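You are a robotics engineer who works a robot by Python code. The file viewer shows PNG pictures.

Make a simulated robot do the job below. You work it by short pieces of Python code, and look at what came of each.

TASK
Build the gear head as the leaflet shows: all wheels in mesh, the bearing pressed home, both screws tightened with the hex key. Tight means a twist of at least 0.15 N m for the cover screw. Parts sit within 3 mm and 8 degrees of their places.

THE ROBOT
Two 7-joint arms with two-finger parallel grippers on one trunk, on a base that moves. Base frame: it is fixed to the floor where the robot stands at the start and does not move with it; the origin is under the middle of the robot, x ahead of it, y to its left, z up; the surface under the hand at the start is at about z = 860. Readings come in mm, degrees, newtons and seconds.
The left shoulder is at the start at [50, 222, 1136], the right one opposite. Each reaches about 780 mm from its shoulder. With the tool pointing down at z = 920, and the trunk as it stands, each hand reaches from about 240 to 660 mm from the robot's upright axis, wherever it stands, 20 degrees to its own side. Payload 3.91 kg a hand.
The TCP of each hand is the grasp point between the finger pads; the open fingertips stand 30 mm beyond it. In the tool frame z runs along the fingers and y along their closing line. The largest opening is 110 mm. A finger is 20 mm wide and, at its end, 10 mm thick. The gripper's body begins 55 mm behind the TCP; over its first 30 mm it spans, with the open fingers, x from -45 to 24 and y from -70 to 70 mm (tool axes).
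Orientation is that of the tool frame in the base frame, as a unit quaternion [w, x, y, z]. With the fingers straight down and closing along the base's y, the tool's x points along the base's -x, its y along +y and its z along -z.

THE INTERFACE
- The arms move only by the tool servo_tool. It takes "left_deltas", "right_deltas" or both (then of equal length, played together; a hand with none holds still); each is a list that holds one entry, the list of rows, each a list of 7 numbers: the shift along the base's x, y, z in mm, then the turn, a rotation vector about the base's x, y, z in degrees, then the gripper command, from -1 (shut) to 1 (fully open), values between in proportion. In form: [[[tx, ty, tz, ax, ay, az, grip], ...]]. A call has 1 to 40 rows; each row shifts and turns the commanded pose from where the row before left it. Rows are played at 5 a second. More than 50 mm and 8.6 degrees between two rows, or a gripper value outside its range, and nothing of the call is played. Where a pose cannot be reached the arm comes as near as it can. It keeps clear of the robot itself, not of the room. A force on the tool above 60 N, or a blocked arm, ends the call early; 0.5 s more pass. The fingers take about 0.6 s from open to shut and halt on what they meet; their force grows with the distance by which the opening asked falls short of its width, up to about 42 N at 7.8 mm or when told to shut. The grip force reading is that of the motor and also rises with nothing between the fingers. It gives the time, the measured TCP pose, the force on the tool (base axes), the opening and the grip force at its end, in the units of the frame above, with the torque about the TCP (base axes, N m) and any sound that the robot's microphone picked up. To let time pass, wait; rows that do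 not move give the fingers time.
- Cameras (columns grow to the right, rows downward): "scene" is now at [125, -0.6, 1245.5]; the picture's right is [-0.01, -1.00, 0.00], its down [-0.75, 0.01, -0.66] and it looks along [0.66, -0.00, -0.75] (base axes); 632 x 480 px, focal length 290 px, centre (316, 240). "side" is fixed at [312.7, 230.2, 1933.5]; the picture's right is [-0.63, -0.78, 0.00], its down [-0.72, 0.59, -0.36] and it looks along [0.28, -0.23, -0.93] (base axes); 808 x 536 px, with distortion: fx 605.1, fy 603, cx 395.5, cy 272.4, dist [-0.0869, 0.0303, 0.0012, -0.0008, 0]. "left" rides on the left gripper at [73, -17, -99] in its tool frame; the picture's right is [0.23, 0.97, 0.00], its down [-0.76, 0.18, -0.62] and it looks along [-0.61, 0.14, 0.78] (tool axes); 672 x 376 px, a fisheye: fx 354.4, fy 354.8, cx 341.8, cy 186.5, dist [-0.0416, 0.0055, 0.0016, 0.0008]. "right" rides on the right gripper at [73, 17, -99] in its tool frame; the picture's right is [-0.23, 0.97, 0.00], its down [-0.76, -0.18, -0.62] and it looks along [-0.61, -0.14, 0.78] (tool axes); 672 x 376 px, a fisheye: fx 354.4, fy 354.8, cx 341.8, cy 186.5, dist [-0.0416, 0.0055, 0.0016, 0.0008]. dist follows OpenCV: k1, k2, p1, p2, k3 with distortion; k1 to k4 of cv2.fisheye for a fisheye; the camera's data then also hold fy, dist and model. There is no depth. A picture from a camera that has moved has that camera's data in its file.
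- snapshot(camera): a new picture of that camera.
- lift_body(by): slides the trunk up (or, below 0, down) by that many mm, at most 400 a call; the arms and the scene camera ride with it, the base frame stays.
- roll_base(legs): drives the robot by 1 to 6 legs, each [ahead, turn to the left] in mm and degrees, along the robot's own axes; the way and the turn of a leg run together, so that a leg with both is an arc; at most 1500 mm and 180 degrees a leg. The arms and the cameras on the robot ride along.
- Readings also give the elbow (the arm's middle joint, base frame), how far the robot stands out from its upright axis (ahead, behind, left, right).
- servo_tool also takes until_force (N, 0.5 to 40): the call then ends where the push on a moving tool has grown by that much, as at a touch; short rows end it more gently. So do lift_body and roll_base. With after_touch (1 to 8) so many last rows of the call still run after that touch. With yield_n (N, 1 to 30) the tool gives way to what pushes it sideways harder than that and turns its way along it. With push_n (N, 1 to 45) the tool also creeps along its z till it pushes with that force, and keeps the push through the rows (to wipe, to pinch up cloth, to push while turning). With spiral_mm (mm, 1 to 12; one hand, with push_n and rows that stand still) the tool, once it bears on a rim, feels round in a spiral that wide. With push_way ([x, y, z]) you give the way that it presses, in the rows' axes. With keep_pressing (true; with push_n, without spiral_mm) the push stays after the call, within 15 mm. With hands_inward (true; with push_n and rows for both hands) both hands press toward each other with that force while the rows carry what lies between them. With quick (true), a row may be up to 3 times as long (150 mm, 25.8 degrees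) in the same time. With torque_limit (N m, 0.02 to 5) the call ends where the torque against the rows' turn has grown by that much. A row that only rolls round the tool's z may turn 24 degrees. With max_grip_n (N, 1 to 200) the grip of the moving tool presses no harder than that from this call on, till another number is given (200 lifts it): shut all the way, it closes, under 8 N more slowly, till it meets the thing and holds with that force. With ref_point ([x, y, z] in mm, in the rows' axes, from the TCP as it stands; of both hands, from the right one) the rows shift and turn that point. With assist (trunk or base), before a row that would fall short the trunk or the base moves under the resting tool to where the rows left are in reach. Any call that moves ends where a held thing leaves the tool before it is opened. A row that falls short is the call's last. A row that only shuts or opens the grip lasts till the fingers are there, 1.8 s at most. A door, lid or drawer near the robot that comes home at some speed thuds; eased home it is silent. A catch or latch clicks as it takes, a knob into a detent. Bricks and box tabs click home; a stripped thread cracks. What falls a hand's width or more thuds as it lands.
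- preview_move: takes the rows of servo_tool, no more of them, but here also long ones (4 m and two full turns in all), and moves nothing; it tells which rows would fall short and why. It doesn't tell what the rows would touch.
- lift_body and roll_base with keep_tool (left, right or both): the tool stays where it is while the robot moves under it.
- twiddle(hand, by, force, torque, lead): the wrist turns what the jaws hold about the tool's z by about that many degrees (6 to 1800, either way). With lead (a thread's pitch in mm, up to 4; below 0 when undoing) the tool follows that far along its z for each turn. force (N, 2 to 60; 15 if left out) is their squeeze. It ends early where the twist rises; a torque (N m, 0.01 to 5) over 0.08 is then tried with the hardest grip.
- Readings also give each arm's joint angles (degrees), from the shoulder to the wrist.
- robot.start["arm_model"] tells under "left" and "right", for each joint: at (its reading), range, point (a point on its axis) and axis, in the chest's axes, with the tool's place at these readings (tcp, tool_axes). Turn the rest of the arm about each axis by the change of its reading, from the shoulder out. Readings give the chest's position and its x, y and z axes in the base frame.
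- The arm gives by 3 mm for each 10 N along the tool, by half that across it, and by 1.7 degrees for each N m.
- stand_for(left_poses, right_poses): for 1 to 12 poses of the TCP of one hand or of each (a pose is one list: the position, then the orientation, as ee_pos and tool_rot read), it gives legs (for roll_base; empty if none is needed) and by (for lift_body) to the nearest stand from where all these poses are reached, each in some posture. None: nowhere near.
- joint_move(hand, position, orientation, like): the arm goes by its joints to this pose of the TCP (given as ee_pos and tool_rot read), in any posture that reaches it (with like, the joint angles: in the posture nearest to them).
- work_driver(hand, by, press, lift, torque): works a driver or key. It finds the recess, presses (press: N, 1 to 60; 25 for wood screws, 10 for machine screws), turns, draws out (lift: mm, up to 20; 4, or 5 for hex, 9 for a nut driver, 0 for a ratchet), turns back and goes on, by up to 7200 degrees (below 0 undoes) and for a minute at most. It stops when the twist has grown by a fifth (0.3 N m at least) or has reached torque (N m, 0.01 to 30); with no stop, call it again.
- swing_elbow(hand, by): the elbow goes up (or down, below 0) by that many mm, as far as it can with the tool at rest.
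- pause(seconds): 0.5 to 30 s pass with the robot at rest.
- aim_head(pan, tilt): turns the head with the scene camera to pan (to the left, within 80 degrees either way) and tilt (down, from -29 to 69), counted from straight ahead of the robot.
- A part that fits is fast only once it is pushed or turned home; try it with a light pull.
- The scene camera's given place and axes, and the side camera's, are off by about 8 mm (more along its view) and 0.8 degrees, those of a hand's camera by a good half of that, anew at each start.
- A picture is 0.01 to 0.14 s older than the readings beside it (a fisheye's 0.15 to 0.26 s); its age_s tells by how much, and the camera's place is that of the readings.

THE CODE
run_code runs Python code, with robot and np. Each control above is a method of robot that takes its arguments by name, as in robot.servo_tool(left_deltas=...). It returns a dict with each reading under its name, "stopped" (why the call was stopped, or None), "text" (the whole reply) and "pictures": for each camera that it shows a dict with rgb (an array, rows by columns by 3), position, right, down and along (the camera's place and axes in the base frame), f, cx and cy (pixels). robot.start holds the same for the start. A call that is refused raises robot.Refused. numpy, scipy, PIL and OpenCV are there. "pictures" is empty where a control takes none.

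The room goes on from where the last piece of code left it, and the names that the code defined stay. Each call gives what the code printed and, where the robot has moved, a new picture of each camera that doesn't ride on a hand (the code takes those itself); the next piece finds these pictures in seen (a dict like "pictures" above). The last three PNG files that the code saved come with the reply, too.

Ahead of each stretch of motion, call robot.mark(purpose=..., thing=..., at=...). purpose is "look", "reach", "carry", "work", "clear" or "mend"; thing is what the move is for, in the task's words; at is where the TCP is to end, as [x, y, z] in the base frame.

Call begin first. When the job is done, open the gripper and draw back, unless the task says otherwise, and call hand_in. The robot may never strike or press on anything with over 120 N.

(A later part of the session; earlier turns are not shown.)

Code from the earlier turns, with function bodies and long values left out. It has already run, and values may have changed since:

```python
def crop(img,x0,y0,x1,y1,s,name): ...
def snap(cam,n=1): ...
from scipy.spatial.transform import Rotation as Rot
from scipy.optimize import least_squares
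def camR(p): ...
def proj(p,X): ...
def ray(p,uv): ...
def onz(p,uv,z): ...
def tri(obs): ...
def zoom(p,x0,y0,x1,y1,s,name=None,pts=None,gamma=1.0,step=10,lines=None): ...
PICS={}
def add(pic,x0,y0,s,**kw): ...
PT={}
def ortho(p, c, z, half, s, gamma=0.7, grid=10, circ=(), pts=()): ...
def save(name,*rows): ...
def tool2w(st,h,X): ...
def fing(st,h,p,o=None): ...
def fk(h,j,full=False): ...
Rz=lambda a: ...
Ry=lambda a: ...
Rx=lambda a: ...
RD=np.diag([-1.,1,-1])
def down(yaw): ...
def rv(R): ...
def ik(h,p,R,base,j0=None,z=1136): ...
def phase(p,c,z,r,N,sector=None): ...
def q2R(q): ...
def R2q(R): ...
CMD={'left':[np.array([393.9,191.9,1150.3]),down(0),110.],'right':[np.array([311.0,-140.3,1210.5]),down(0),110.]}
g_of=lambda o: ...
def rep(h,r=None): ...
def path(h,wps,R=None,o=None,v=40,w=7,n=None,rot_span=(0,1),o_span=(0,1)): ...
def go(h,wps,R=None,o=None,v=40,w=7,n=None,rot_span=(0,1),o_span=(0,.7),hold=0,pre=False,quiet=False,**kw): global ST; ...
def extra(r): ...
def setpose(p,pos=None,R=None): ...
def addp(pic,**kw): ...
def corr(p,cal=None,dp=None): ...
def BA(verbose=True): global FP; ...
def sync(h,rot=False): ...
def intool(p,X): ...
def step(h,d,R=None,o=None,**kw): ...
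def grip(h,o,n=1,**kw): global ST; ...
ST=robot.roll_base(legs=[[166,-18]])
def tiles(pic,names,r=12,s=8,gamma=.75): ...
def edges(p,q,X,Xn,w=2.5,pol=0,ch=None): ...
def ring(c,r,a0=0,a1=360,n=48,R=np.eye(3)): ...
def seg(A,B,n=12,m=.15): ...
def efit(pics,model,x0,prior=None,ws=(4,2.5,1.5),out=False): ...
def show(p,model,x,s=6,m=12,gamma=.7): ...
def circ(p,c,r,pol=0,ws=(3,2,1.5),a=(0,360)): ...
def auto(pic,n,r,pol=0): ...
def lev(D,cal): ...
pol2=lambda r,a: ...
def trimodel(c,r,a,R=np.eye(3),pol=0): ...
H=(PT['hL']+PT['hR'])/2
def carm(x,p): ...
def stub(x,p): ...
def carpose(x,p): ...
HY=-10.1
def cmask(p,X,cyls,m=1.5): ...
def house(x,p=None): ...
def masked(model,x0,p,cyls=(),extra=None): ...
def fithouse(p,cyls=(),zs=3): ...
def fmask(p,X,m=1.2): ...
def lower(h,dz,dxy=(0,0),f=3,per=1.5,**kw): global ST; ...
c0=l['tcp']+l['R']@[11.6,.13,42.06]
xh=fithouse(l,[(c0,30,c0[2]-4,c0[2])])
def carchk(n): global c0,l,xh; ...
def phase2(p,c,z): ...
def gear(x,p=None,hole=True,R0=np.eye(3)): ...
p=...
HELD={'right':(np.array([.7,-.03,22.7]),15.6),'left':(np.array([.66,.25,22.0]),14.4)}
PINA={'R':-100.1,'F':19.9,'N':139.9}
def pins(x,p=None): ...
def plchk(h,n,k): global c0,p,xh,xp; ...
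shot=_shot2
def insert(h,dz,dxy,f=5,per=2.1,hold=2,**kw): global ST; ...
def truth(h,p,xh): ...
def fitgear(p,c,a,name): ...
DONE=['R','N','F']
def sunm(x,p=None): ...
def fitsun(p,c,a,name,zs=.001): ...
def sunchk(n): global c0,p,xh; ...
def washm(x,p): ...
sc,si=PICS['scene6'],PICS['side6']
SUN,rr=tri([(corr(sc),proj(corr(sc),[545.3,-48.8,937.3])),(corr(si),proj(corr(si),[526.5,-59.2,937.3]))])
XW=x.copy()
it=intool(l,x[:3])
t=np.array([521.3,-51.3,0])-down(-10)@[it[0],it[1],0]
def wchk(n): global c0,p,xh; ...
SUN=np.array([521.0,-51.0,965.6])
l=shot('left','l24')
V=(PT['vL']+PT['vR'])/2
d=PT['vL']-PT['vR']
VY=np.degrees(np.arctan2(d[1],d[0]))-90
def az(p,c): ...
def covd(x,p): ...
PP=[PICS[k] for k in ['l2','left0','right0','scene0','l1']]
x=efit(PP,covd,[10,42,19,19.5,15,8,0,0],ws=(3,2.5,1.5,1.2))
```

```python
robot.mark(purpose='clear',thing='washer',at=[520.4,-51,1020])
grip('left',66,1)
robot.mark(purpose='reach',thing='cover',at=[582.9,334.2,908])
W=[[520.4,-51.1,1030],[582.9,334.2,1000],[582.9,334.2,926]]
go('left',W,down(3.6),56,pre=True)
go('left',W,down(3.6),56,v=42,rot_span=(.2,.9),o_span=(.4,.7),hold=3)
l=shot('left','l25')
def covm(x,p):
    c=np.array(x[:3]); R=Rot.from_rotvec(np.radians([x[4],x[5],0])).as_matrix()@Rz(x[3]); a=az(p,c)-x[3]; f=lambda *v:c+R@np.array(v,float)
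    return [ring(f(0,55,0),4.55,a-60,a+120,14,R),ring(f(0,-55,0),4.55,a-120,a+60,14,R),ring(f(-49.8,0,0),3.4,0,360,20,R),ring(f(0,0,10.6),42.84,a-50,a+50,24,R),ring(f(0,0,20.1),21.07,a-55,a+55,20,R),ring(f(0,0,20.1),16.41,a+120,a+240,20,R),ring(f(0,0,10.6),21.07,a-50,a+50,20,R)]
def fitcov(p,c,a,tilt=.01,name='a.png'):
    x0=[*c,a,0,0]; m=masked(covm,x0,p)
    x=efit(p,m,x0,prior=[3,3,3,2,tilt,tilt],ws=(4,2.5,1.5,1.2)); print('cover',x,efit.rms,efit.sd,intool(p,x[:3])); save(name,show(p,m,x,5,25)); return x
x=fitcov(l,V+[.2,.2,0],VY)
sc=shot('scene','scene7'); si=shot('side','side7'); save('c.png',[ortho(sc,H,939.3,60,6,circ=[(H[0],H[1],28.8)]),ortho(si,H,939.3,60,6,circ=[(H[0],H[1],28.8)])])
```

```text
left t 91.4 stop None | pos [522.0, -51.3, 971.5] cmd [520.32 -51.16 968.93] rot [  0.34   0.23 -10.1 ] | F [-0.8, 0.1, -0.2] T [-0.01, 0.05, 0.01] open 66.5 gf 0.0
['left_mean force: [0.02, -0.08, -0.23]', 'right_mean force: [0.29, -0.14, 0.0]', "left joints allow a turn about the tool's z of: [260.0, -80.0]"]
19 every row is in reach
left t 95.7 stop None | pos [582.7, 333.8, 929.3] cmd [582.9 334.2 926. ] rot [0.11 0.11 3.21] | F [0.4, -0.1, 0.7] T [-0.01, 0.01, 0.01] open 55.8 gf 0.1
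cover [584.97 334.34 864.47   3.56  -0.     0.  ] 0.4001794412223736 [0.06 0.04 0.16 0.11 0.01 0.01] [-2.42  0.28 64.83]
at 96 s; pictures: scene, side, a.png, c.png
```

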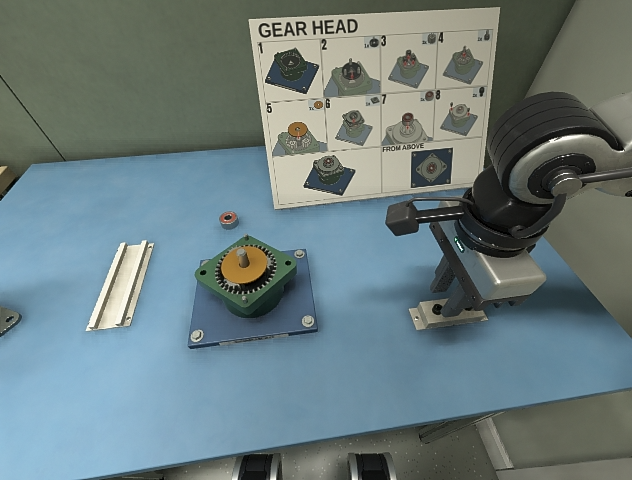

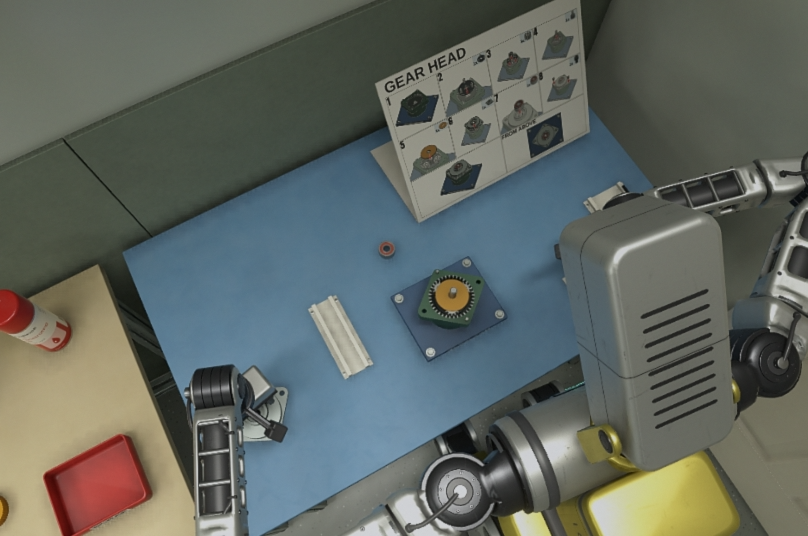

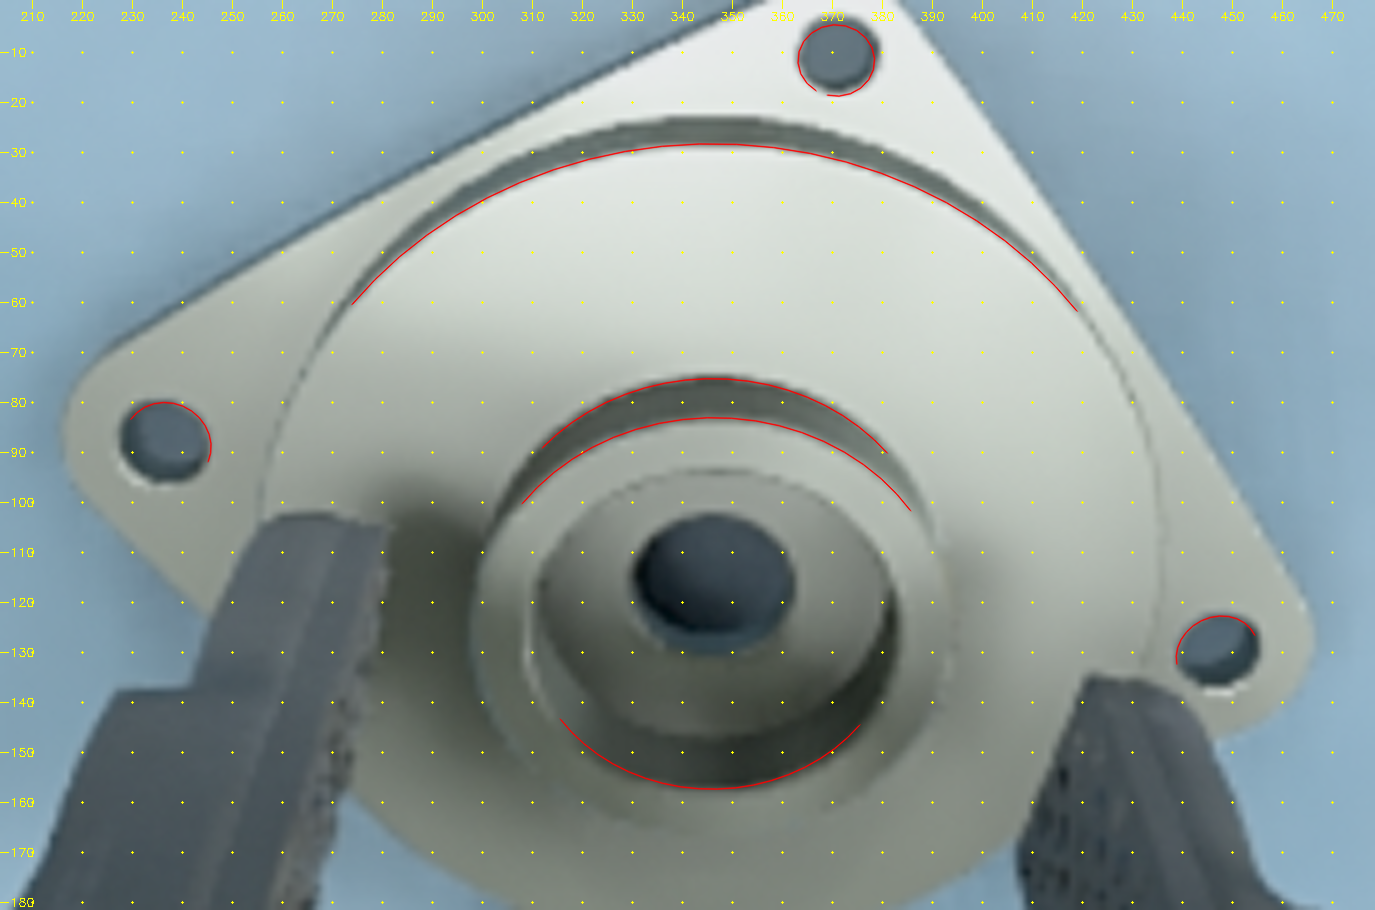

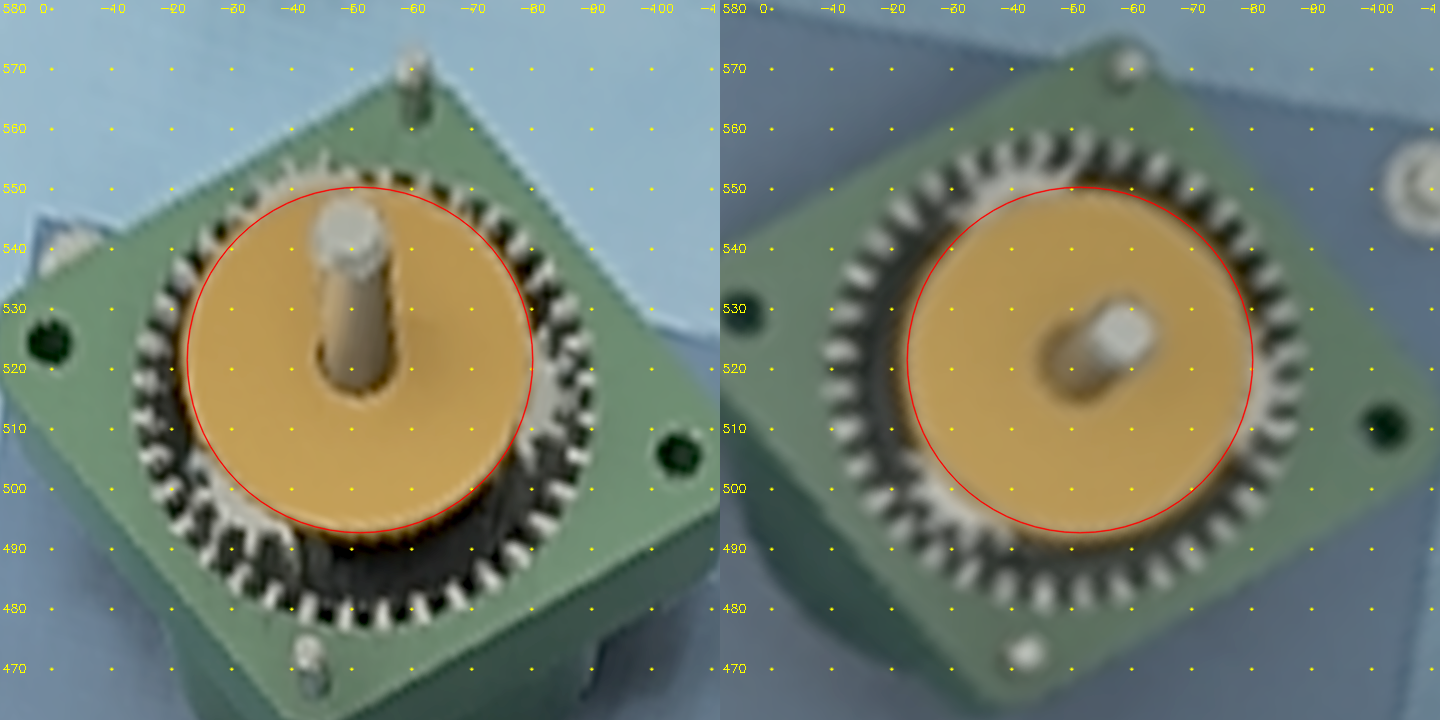

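```python
l=PICS['l25']
def covh(x,p):
    c=np.array(x[:3]); R=Rz(x[3]); f=lambda *v:c+R@np.array(v,float); L=[]
    for v,r in [((0,55,0),x[4]),((0,-55,0),x[4]),((-49.7,0,0),x[5])]:
        a=az(p,f(*v)); L.append(ring(f(*v),r,a-90,a+95,18)+(-1,))
    return L
x=efit(l,covh,[584,334.3,866.5,3.6,4.55,3.6],prior=[3,3,2,1,.2,.2],ws=(3,2,1.5)); print(x,efit.rms,efit.sd,intool(l,x[:3]))
c=x[:3].copy(); a=az(l,c); RH=x[4:].copy()
y=efit(l,lambda y,p:[ring(c+[0,0,y[0]],y[1],a-70,a+70,30),ring(c,y[1],a-45,a+45,20),ring(c+[0,0,y[2]],y[3],a-70,a+70,20),ring(c+[0,0,y[0]],y[3],a-55,a+55,20),ring(c+[0,0,y[2]],y[4],a+110,a+250,20),ring(c+[0,0,y[5]],y[6],a-90,a+90,20)],[10.6,42.84,20.1,21.07,16.4,10.6,7.7],ws=(3,2,1.5)); print(y,efit.rms)
CD=y
def covm(x,p):
    c=np.array(x[:3]); R=Rot.from_rotvec(np.radians([x[4],x[5],0])).as_matrix()@Rz(x[3]); a=az(p,c)-x[3]; f=lambda *v:c+R@np.array(v,float); L=[]
    for v,r in [((0,55,0),RH[0]),((0,-55,0),RH[0]),((-49.7,0,0),RH[1])]:
        b=az(p,f(*v))-x[3]; L.append(ring(f(*v),r,b-90,b+95,18,R))
    y=CD
    return L+[ring(f(0,0,y[0]),y[1],a-50,a+50,20,R),ring(f(0,0,y[2]),y[3],a-55,a+55,16,R),ring(f(0,0,y[2]),y[4],a+120,a+240,20,R),ring(f(0,0,y[0]),y[3],a-50,a+50,12,R)]
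d=x[:3]-l['tcp']
step('left',[d[0]-.3,d[1],d[2]+41.8],down(3.9),v=12,hold=1)
grip('left',0,2,max_grip_n=36)
l=shot('left','l26'); x=fitcov(l,l['tcp']-[0,0,42.3],3.6)
```

```text
[584.32 334.17 865.41   3.5    4.75   3.84] 0.15685150862371183 [0.07 0.05 0.21 0.05 0.06 0.06] [-1.76  0.14 63.89]
[11.59 42.55 22.38 21.39 15.57 10.92  7.7 ] 0.2074594284329177
left t 96.6 stop None | pos [583.8, 334.6, 907.0] cmd [584.22 334.57 903.91] rot [0.23 0.11 3.67] | F [0.0, 0.0, 2.2] T [-0.12, -0.03, -0.01] open 55.8 gf 0.2
left t 97.6 stop None | pos [583.9, 334.4, 906.9] cmd [584.22 334.57 903.91] rot [0.   0.11 3.67] | F [0.1, 1.5, 2.8] T [-0.05, -0.14, 0.0] open 42.5 gf 33.4
['left_mean force: [-0.44, -0.02, 2.71]', 'right_mean force: [0.34, 0.1, -0.01]', "left joints allow a turn about the tool's z of: [200.0, -130.0]"]
cover [583.55 334.53 865.27   3.44  -0.    -0.  ] 0.212217614823984 [0.04 0.03 0.1  0.04 0.01 0.01] [ 0.26  0.15 41.64]
at 98 s; pictures: scene, side, a.png
```

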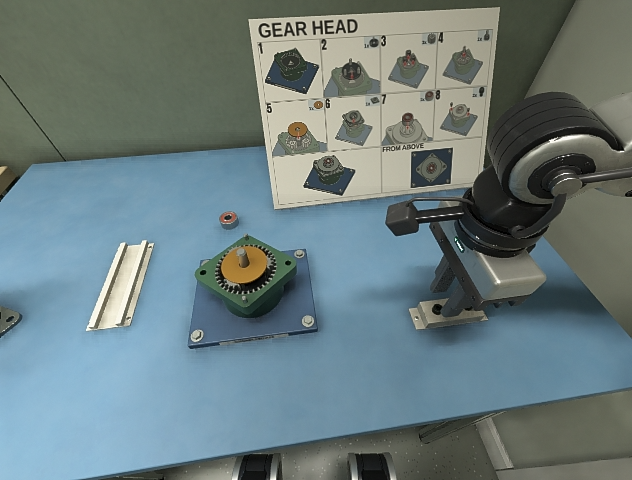

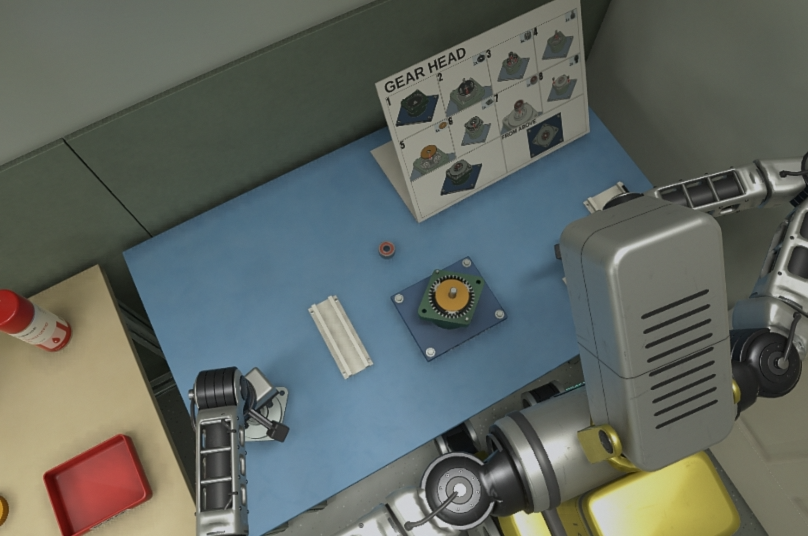

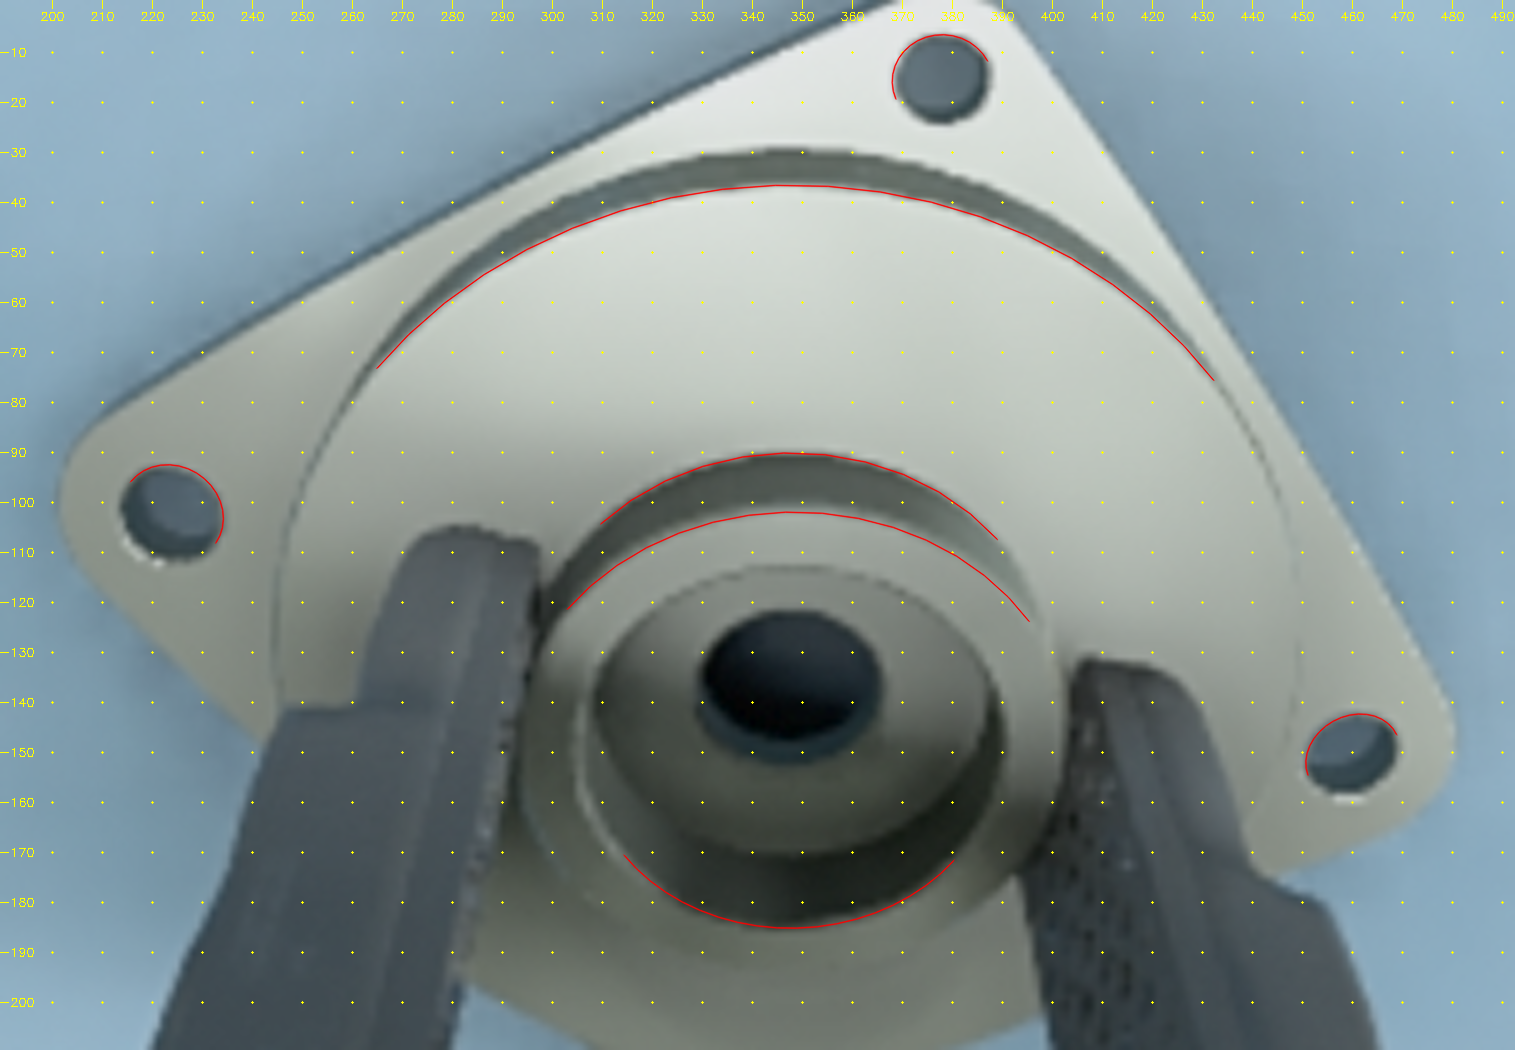

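```python
HELD['left']=(intool(l,x[:3]),x[3]-3.67); print(HELD['left'])
def fixpose(p,xh):
    # give the picture the pose that puts the housing at H, HY
    a=HY-xh[3]; c=corr(p)['position']
    p['dp']=np.concatenate([Rz(a)@(c-xh[:3])+H-c,[0,0,a]])
REF=[]
for k,xx in [('l5',[521,-51.31,930.55,-9.95]),('l12',[521.61,-51.67,930.1,-10.16]),('l16',[521.54,-51.17,930.15,-10.21]),('l23',[521.7,-51.93,931.38,-10.17]),('r8',[521.49,-51.56,930.37,-10.08]),('r12',[522.68,-51.81,931.59,-10.23])]:
    fixpose(PICS[k],np.array(xx)); REF.append(PICS[k])
REF+=[PICS[k] for k in ['left0','right0','scene2']]
HW=lambda v,c=None,a=None:(H if c is None else np.array(c))+np.asarray(v,float)@Rz(HY if a is None else a).T
for k in ['bNL','bNR','bFR']: print((PT[k]-H)@Rz(HY))
def plate(d,c=None,a=None):
    hx,hy,z,bx,by,bz,br=d; Cn=[[hx,hy,z],[-hx,hy,z],[-hx,-hy,z],[hx,-hy,z]]
    return [seg(HW(Cn[i],c,a),HW(Cn[(i+1)%4],c,a),40,.03) for i in range(4)]+[ring(HW([i*bx,j*by,bz],c,a),br,n=24)+(1,) for i in (1,-1) for j in (1,-1)]
def hmask(p,X,c=None,a=None,z0=-18,z1=1,m=3):
    c=H if c is None else c; a=HY if a is None else a
    o=corr(p)['position']; hit=np.zeros(len(X),bool)
    for z in np.linspace(z0,z1,6):
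        t=(c[2]+z-o[2])/(X[:,2]-o[2]); P=(o+t[:,None]*(X-o)-c)@Rz(a)
        hit|=(np.abs(P[:,0])/(60+m)+np.abs(P[:,1])/(71+m)<1)&(t<1)
    return hit
d0=np.array([68,83,-59,58,73,-57.3,8.5])
MS={id(p):masked(lambda x,p:plate(x),d0,p,(),lambda X,i:~hmask(p,X)) if 'tcp' in p else (lambda x,p:[(c[0][m],c[1][m])+tuple(c[2:]) for c,m in zip(plate(x),[~hmask(p,c[0]) for c in plate(d0)]) if m.sum()>1]) for p in REF}
PD=efit(REF,lambda x,p:MS[id(p)](x,p),d0,ws=(5,3,2,1.5)); print(PD,efit.rms,efit.sd)
save('b.png',*[[zoom(p,150,0,560,230,2,gamma=.7,step=0,pts=np.vstack([proj(corr(p),c[0]) for c in MS[id(p)](PD,p)])) for p in REF[i:i+2]] for i in (0,2,4)])
robot.mark(purpose='carry',thing='cover',at=[521.7,-51.6,978])
CMD['left'][0]=np.array([582.9,334.2,906.3])
Rn=down(-9.7); t=H-Rn@[.26,.15,0]
go('left',[[582.9,334.2,1040],[t[0],t[1],1062],[t[0],t[1],1008]],Rn,v=40,hold=3)
l=shot('left','l27'); zoom(l,130,0,560,260,3,'a.png',gamma=.7,step=20,pts=np.vstack([proj(corr(l),c[0]) for c in plate(PD)]))
```

```text
(array([ 0.26,  0.15, 41.64]), np.float64(-0.22595969887473455))
[-57.88  72.9  -57.26]
[-57.79 -72.89 -57.26]
[ 57.93 -72.91 -57.28]
[ 72.18  85.86 -62.85  57.97  72.92 -57.3    8.18] 0.27113068530540063 [0.06 0.04 0.09 0.03 0.03 0.07 0.02]
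left t 102.5 stop None | pos [521.7, -52.8, 1009.5] cmd [ 521.75  -51.57 1008.  ] rot [ 0.34  0.23 -9.76] | F [-1.3, 0.6, -1.3] T [-0.02, -0.01, 0.01] open 42.7 gf 33.1
at 103 s; pictures: scene, side, b.png, a.png
```

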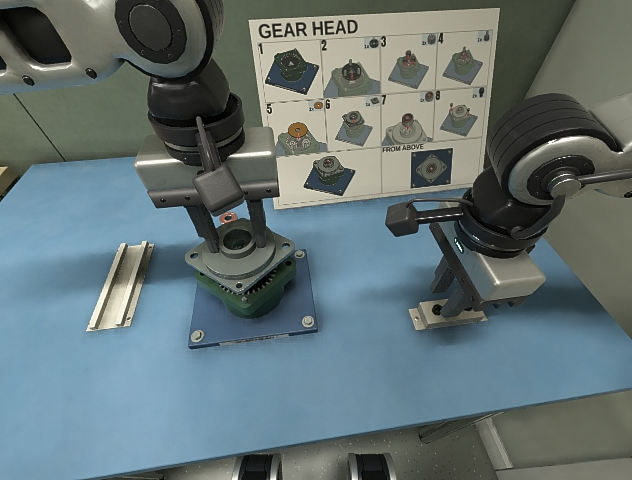

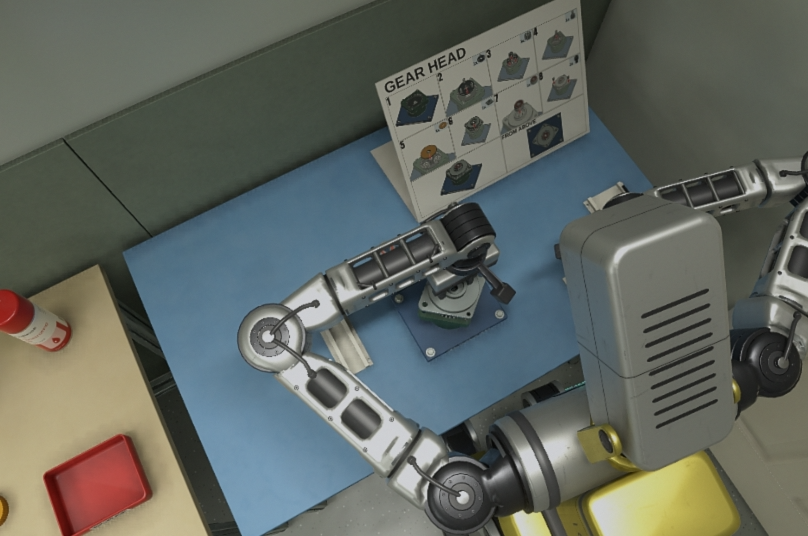

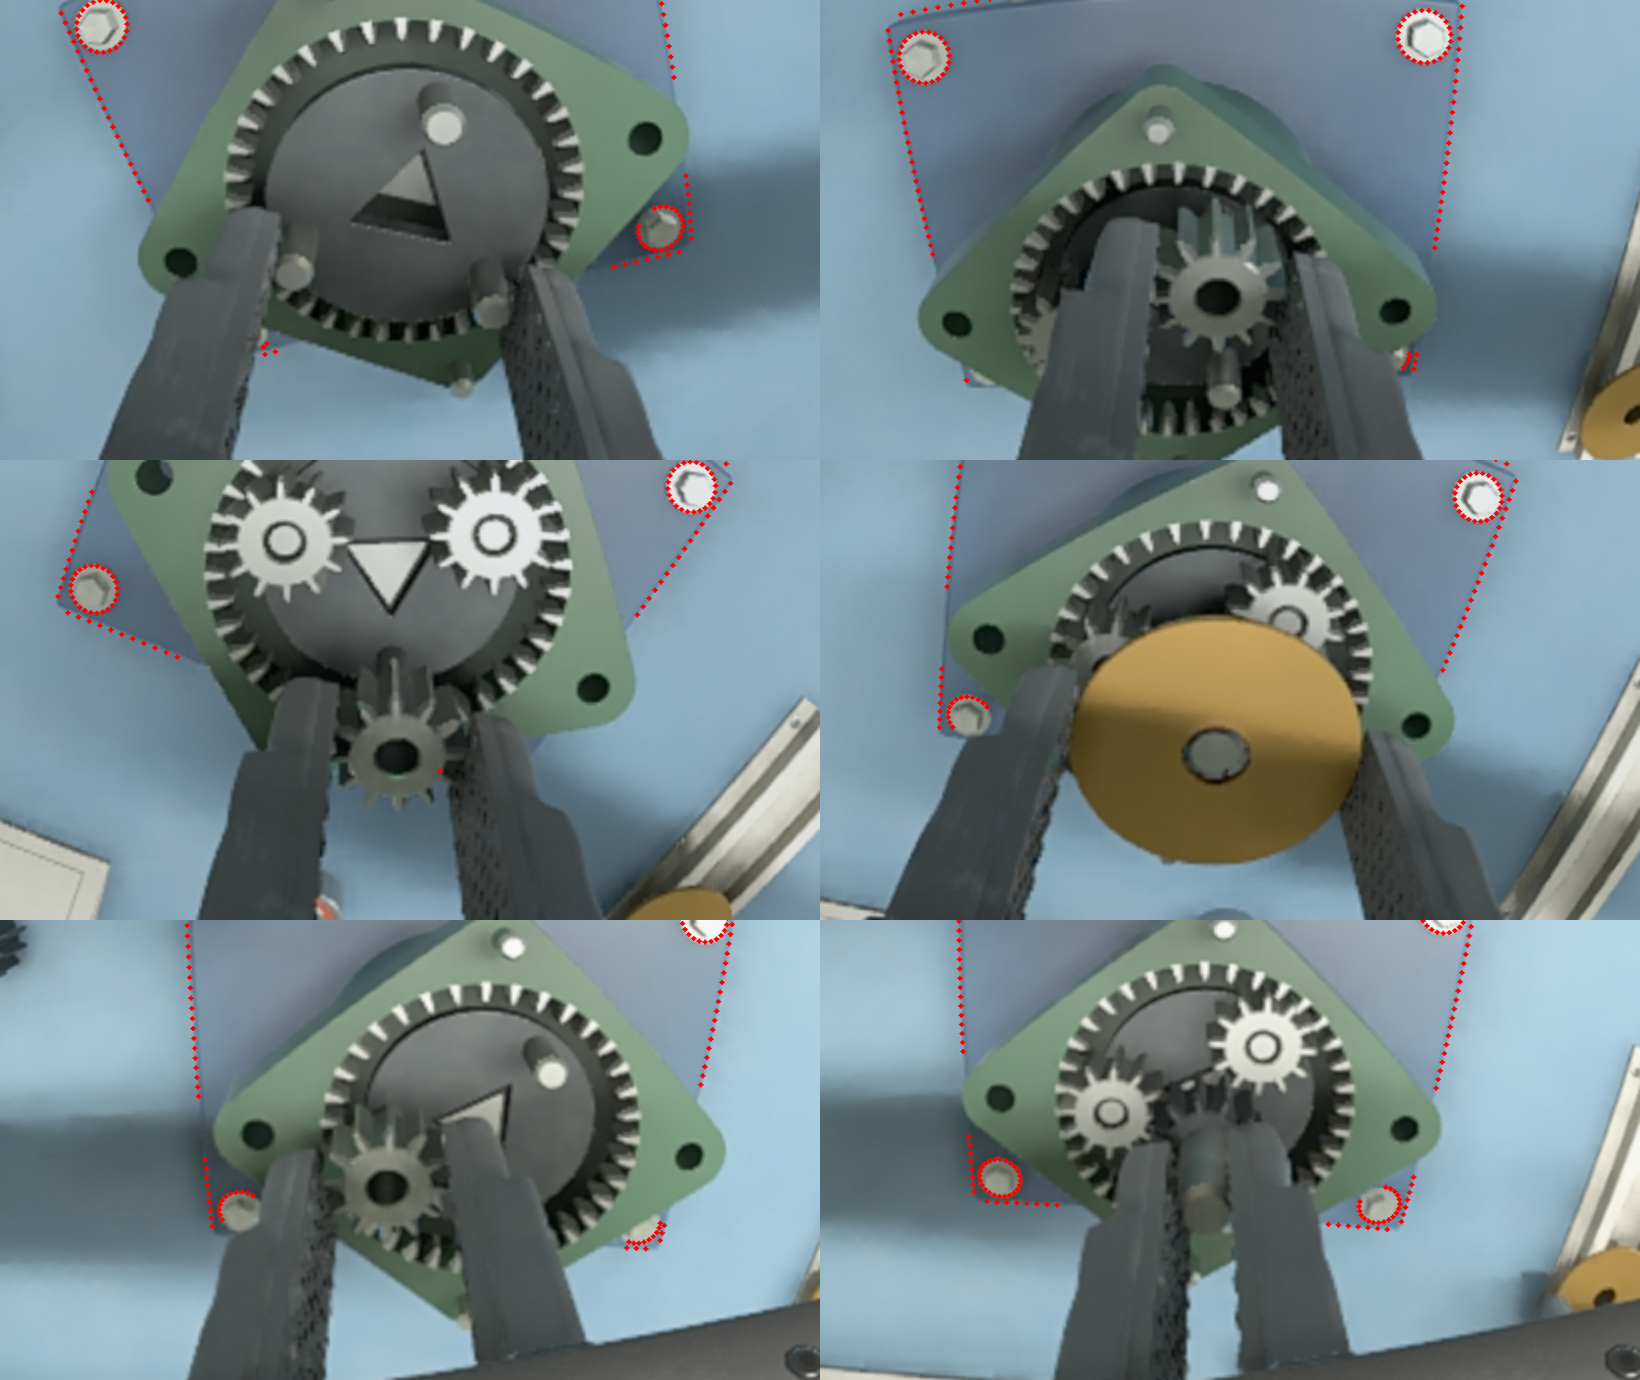

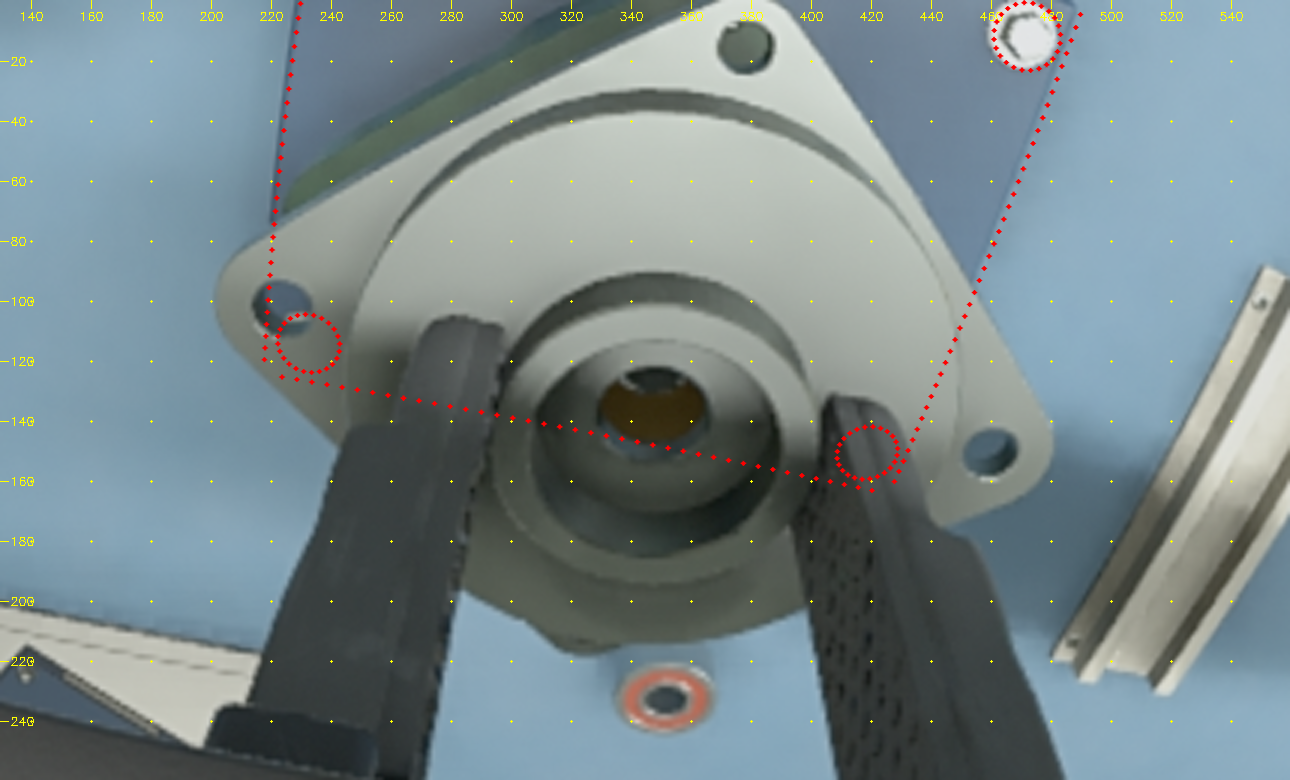

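```python
def patch(c,r,s=.7):
    a=np.arange(-r,r+.01,s); X,Y=np.meshgrid(a,a); m=np.hypot(X,Y)<=r
    return np.stack([c[0]+X[m],c[1]+Y[m],np.full(m.sum(),c[2])],-1)
from scipy.ndimage import map_coordinates, gaussian_filter
def locate(p,items,x0=(0,0,0,0),pr=(3,3,3,1)):
    # the shift (and turn about H) of the world as seen in p
    q=corr(p); x=np.array(x0,float)
    for sg in (2.5,1.2,.7):
        G=gaussian_filter(p['rgb'][...,0].astype(float),sg); T=[]
        for ref,X in items:
            u=proj(corr(ref),X); v=proj(q,X+x[:3]); ok=(u.min(1)>3)&(v.min(1)>4)&(u[:,0]<668)&(v[:,0]<667)
            if 'tcp' in ref: ok&=~fmask(ref,X,2)
            ok&=~fmask(p,X,2)
            if ok.sum()<30: continue
            t=map_coordinates(gaussian_filter(ref['rgb'][...,0].astype(float),sg),u[ok][:,::-1].T,order=1); T.append((X[ok],(t-t.mean())/t.std()))
        def res(x,split=False):
            r=[]
            for X,t in T:
                v=proj(q,(X-H)@Rz(x[3]).T+H+x[:3]); s=map_coordinates(G,v[:,::-1].T,order=1); r.append(((s-s.mean())/s.std()-t)/np.sqrt(len(t))*10)
            if split: return [round(1-(e**2).sum()/200,3) for e in r]
            return np.concatenate(r+[.2*x/np.array(pr)])
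        x=least_squares(res,x,diff_step=None,jac='3-point').x
    print('locate',x,res(x,True)); return np.array([*(H+x[:3]),HY+x[3]])
L23=PICS['l23']; L12=PICS['l12']
bolt=lambda i,j:patch(HW([i*57.97,j*72.92,-57.3]),11)
trs=[onz(corr(L23),uv,863.5) for uv in [(563,104),(500,223)]]
tray=[patch(onz(corr(PICS['l27']),uv,863),7) for uv in [(549.5,100.5),(487.5,214)]]
IT=[(L23,bolt(-1,1)),(L23,bolt(-1,-1))]+[(L23,t) for t in tray]+[(L23,patch(HW([-35,-86,-62]),7)),(L23,patch(HW([-15,-86,-62]),5)),(L23,patch(PT['brg'],14))]
def cchk(n,new=True):
    global p,c0,xh,xc
    p=shot('left',n) if new else PICS[n]; c0=p['tcp']+p['R']@HELD['left'][0]
    xc=fitcov(p,c0,rv(p['R']@RD.T)[2]+HELD['left'][1],tilt=.5)
    xh=locate(p,IT); e=np.array([*(xh[:3]+[0,0,5.5]-c0),xh[3]-xc[3]]); print('err',e); return e
e=cchk('l27',False)
for k in ['l22','l24']: 
    xx=locate(PICS[k],IT)
xx=fithouse(PICS['l24'],[(H,29,940,946)]+[(H+pol2(24,PINA[j]),13.5,920,937.3) for j in DONE])
save('b.png',*[zoom(p,130,0,600,270,3,gamma=.7,step=20,pts=np.vstack([proj(corr(p),X[::40]) for _,X in IT])) for p in (L23,PICS['l27'])])
```

```text
cover [521.25 -52.45 968.03 -10.1    0.1    0.37] 0.21146610563412274 [0.06 0.03 0.11 0.05 0.09 0.13] [ 0.31  0.04 41.47]
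locate [-0.12 -1.24  1.04  0.06] [np.float64(0.993), np.float64(0.991), np.float64(0.992), np.float64(0.993)]
err [  0.07  -0.28 -30.92   0.06]
locate [-0.1  -0.6   1.67 -0.03] [np.float64(0.996), np.float64(0.988), np.float64(0.996), np.float64(0.994)]
locate [-0.49  0.53  0.08 -0.05] [np.float64(0.993), np.float64(0.99), np.float64(0.988), np.float64(0.984)]
house [521.18 -50.91 930.47 -10.17   4.17   0.78] d [-0.34  0.47  0.06] rms 0.15 [0.07 0.03 0.12 0.05]
at 103 s; pictures: a.png, b.png
```

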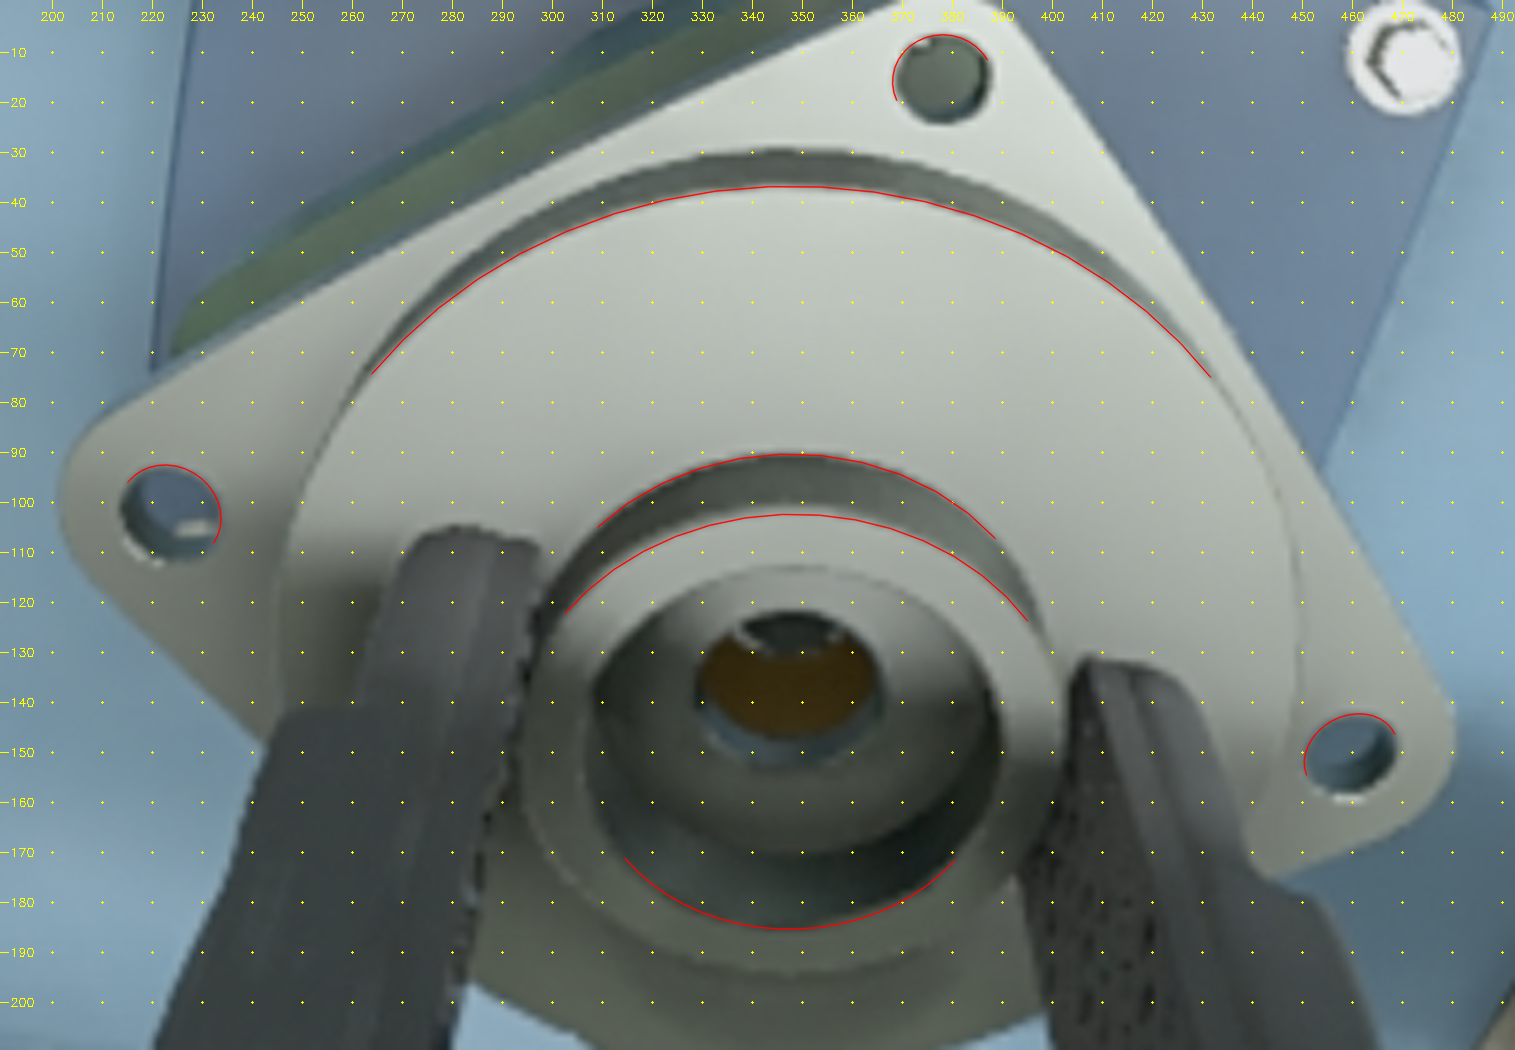

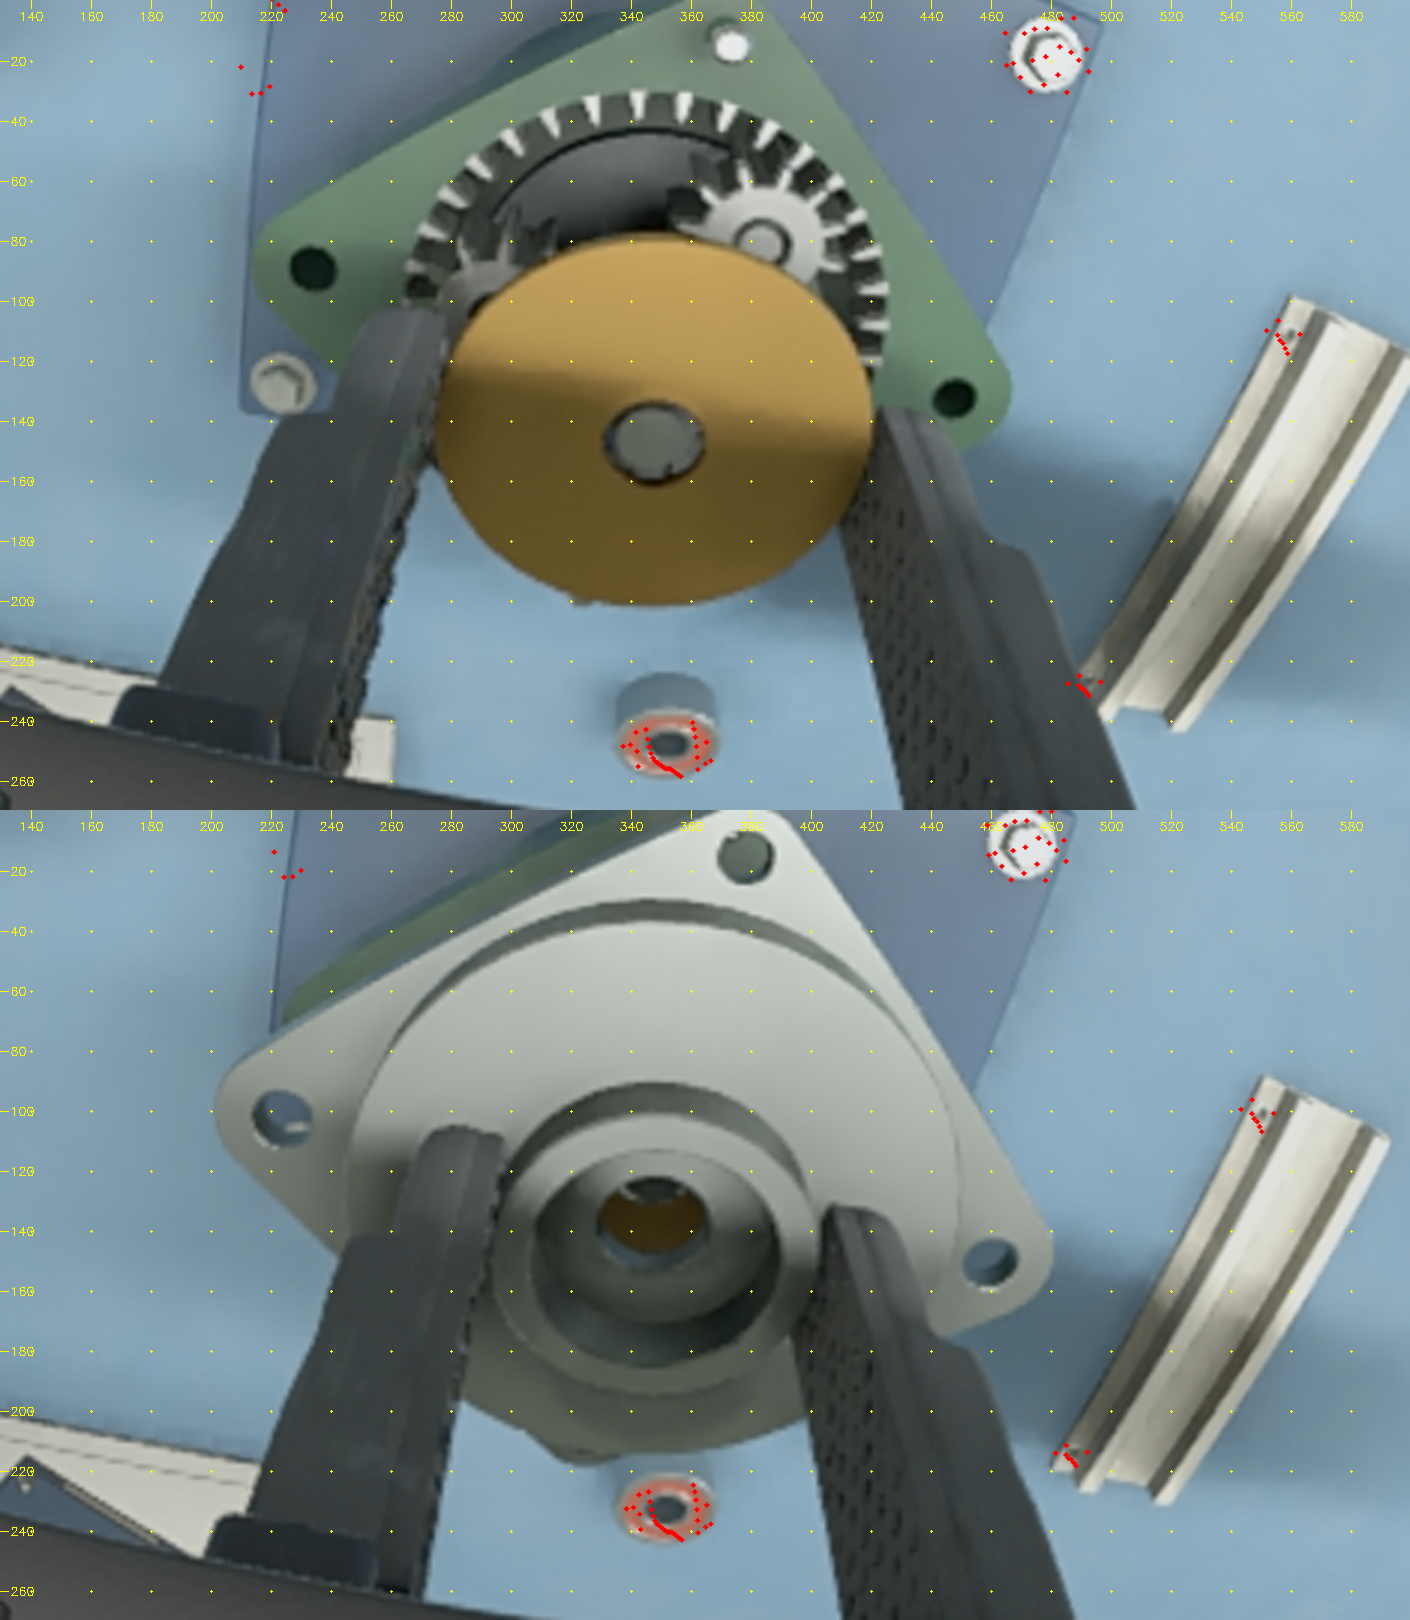

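```python
truth('left',p,xh)
insert('left',20,e[:2],f=4,per=3.4)
e=cchk('l28')
assert not ST['stopped'] and np.abs(e[:2]).max()<1.8 and abs(e[3])<.6
truth('left',p,xh)
insert('left',-e[2]+4,e[:2]*.9,f=6,per=1.8)
e=cchk('l29')
```

```text
left t 104.9 stop None | pos [523.4, -50.7, 987.8] cmd [521.89 -51.84 988.46] rot [ 0.34  0.23 -9.76] | F [0.0, 0.4, -0.8] T [-0.02, 0.0, -0.02] open 42.7 gf 32.9
['left_mean force: [0.3, -0.22, -1.48]', 'right_mean force: [-0.16, -0.16, -0.26]', "left joints allow a turn about the tool's z of: [260.0, -80.0]"]
cover [523.07 -50.31 946.26 -10.07  -0.07  -0.06] 0.25019013943831486 [0.06 0.03 0.11 0.06 0.1  0.14] [ 0.2   0.1  41.54]
locate [ 0.9   0.21 -0.38  0.  ] [np.float64(0.996), np.float64(0.994), np.float64(0.993), np.float64(0.992)]
err [ -0.6   -0.92 -10.63  -0.03]
left t 107.5 stop stopped in row 11 (left hand): the force on the tool changed by as much as was asked; the commanded pose now lies on the row's line, as far along as the tool got | pos [521.8, -52.2, 979.0] cmd [521.95 -51.75 979.  ] rot [ 0.11  0.23 -9.87] | F [-1.0, 1.6, -2.7] T [-0.18, -0.08, -0.01] open 42.7 gf 33.1
["left joints allow a turn about the tool's z of: [260.0, -80.0]", "stopped in row 11 (left hand): the force on the tool changed by as much as was asked; the commanded pose now lies on the row's line, as far along as the tool got"]
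cover [521.46 -51.95 937.64 -10.29  -0.32  -0.24] 0.2246391379870591 [0.06 0.03 0.1  0.06 0.09 0.14] [ 0.2   0.12 41.36]
locate [-0.23 -0.22  1.43 -0.13] [np.float64(0.995), np.float64(0.991), np.float64(0.994), np.float64(0.993)]
err [-0.12  0.31 -0.02  0.06]
at 108 s; pictures: scene, side, a.png
```

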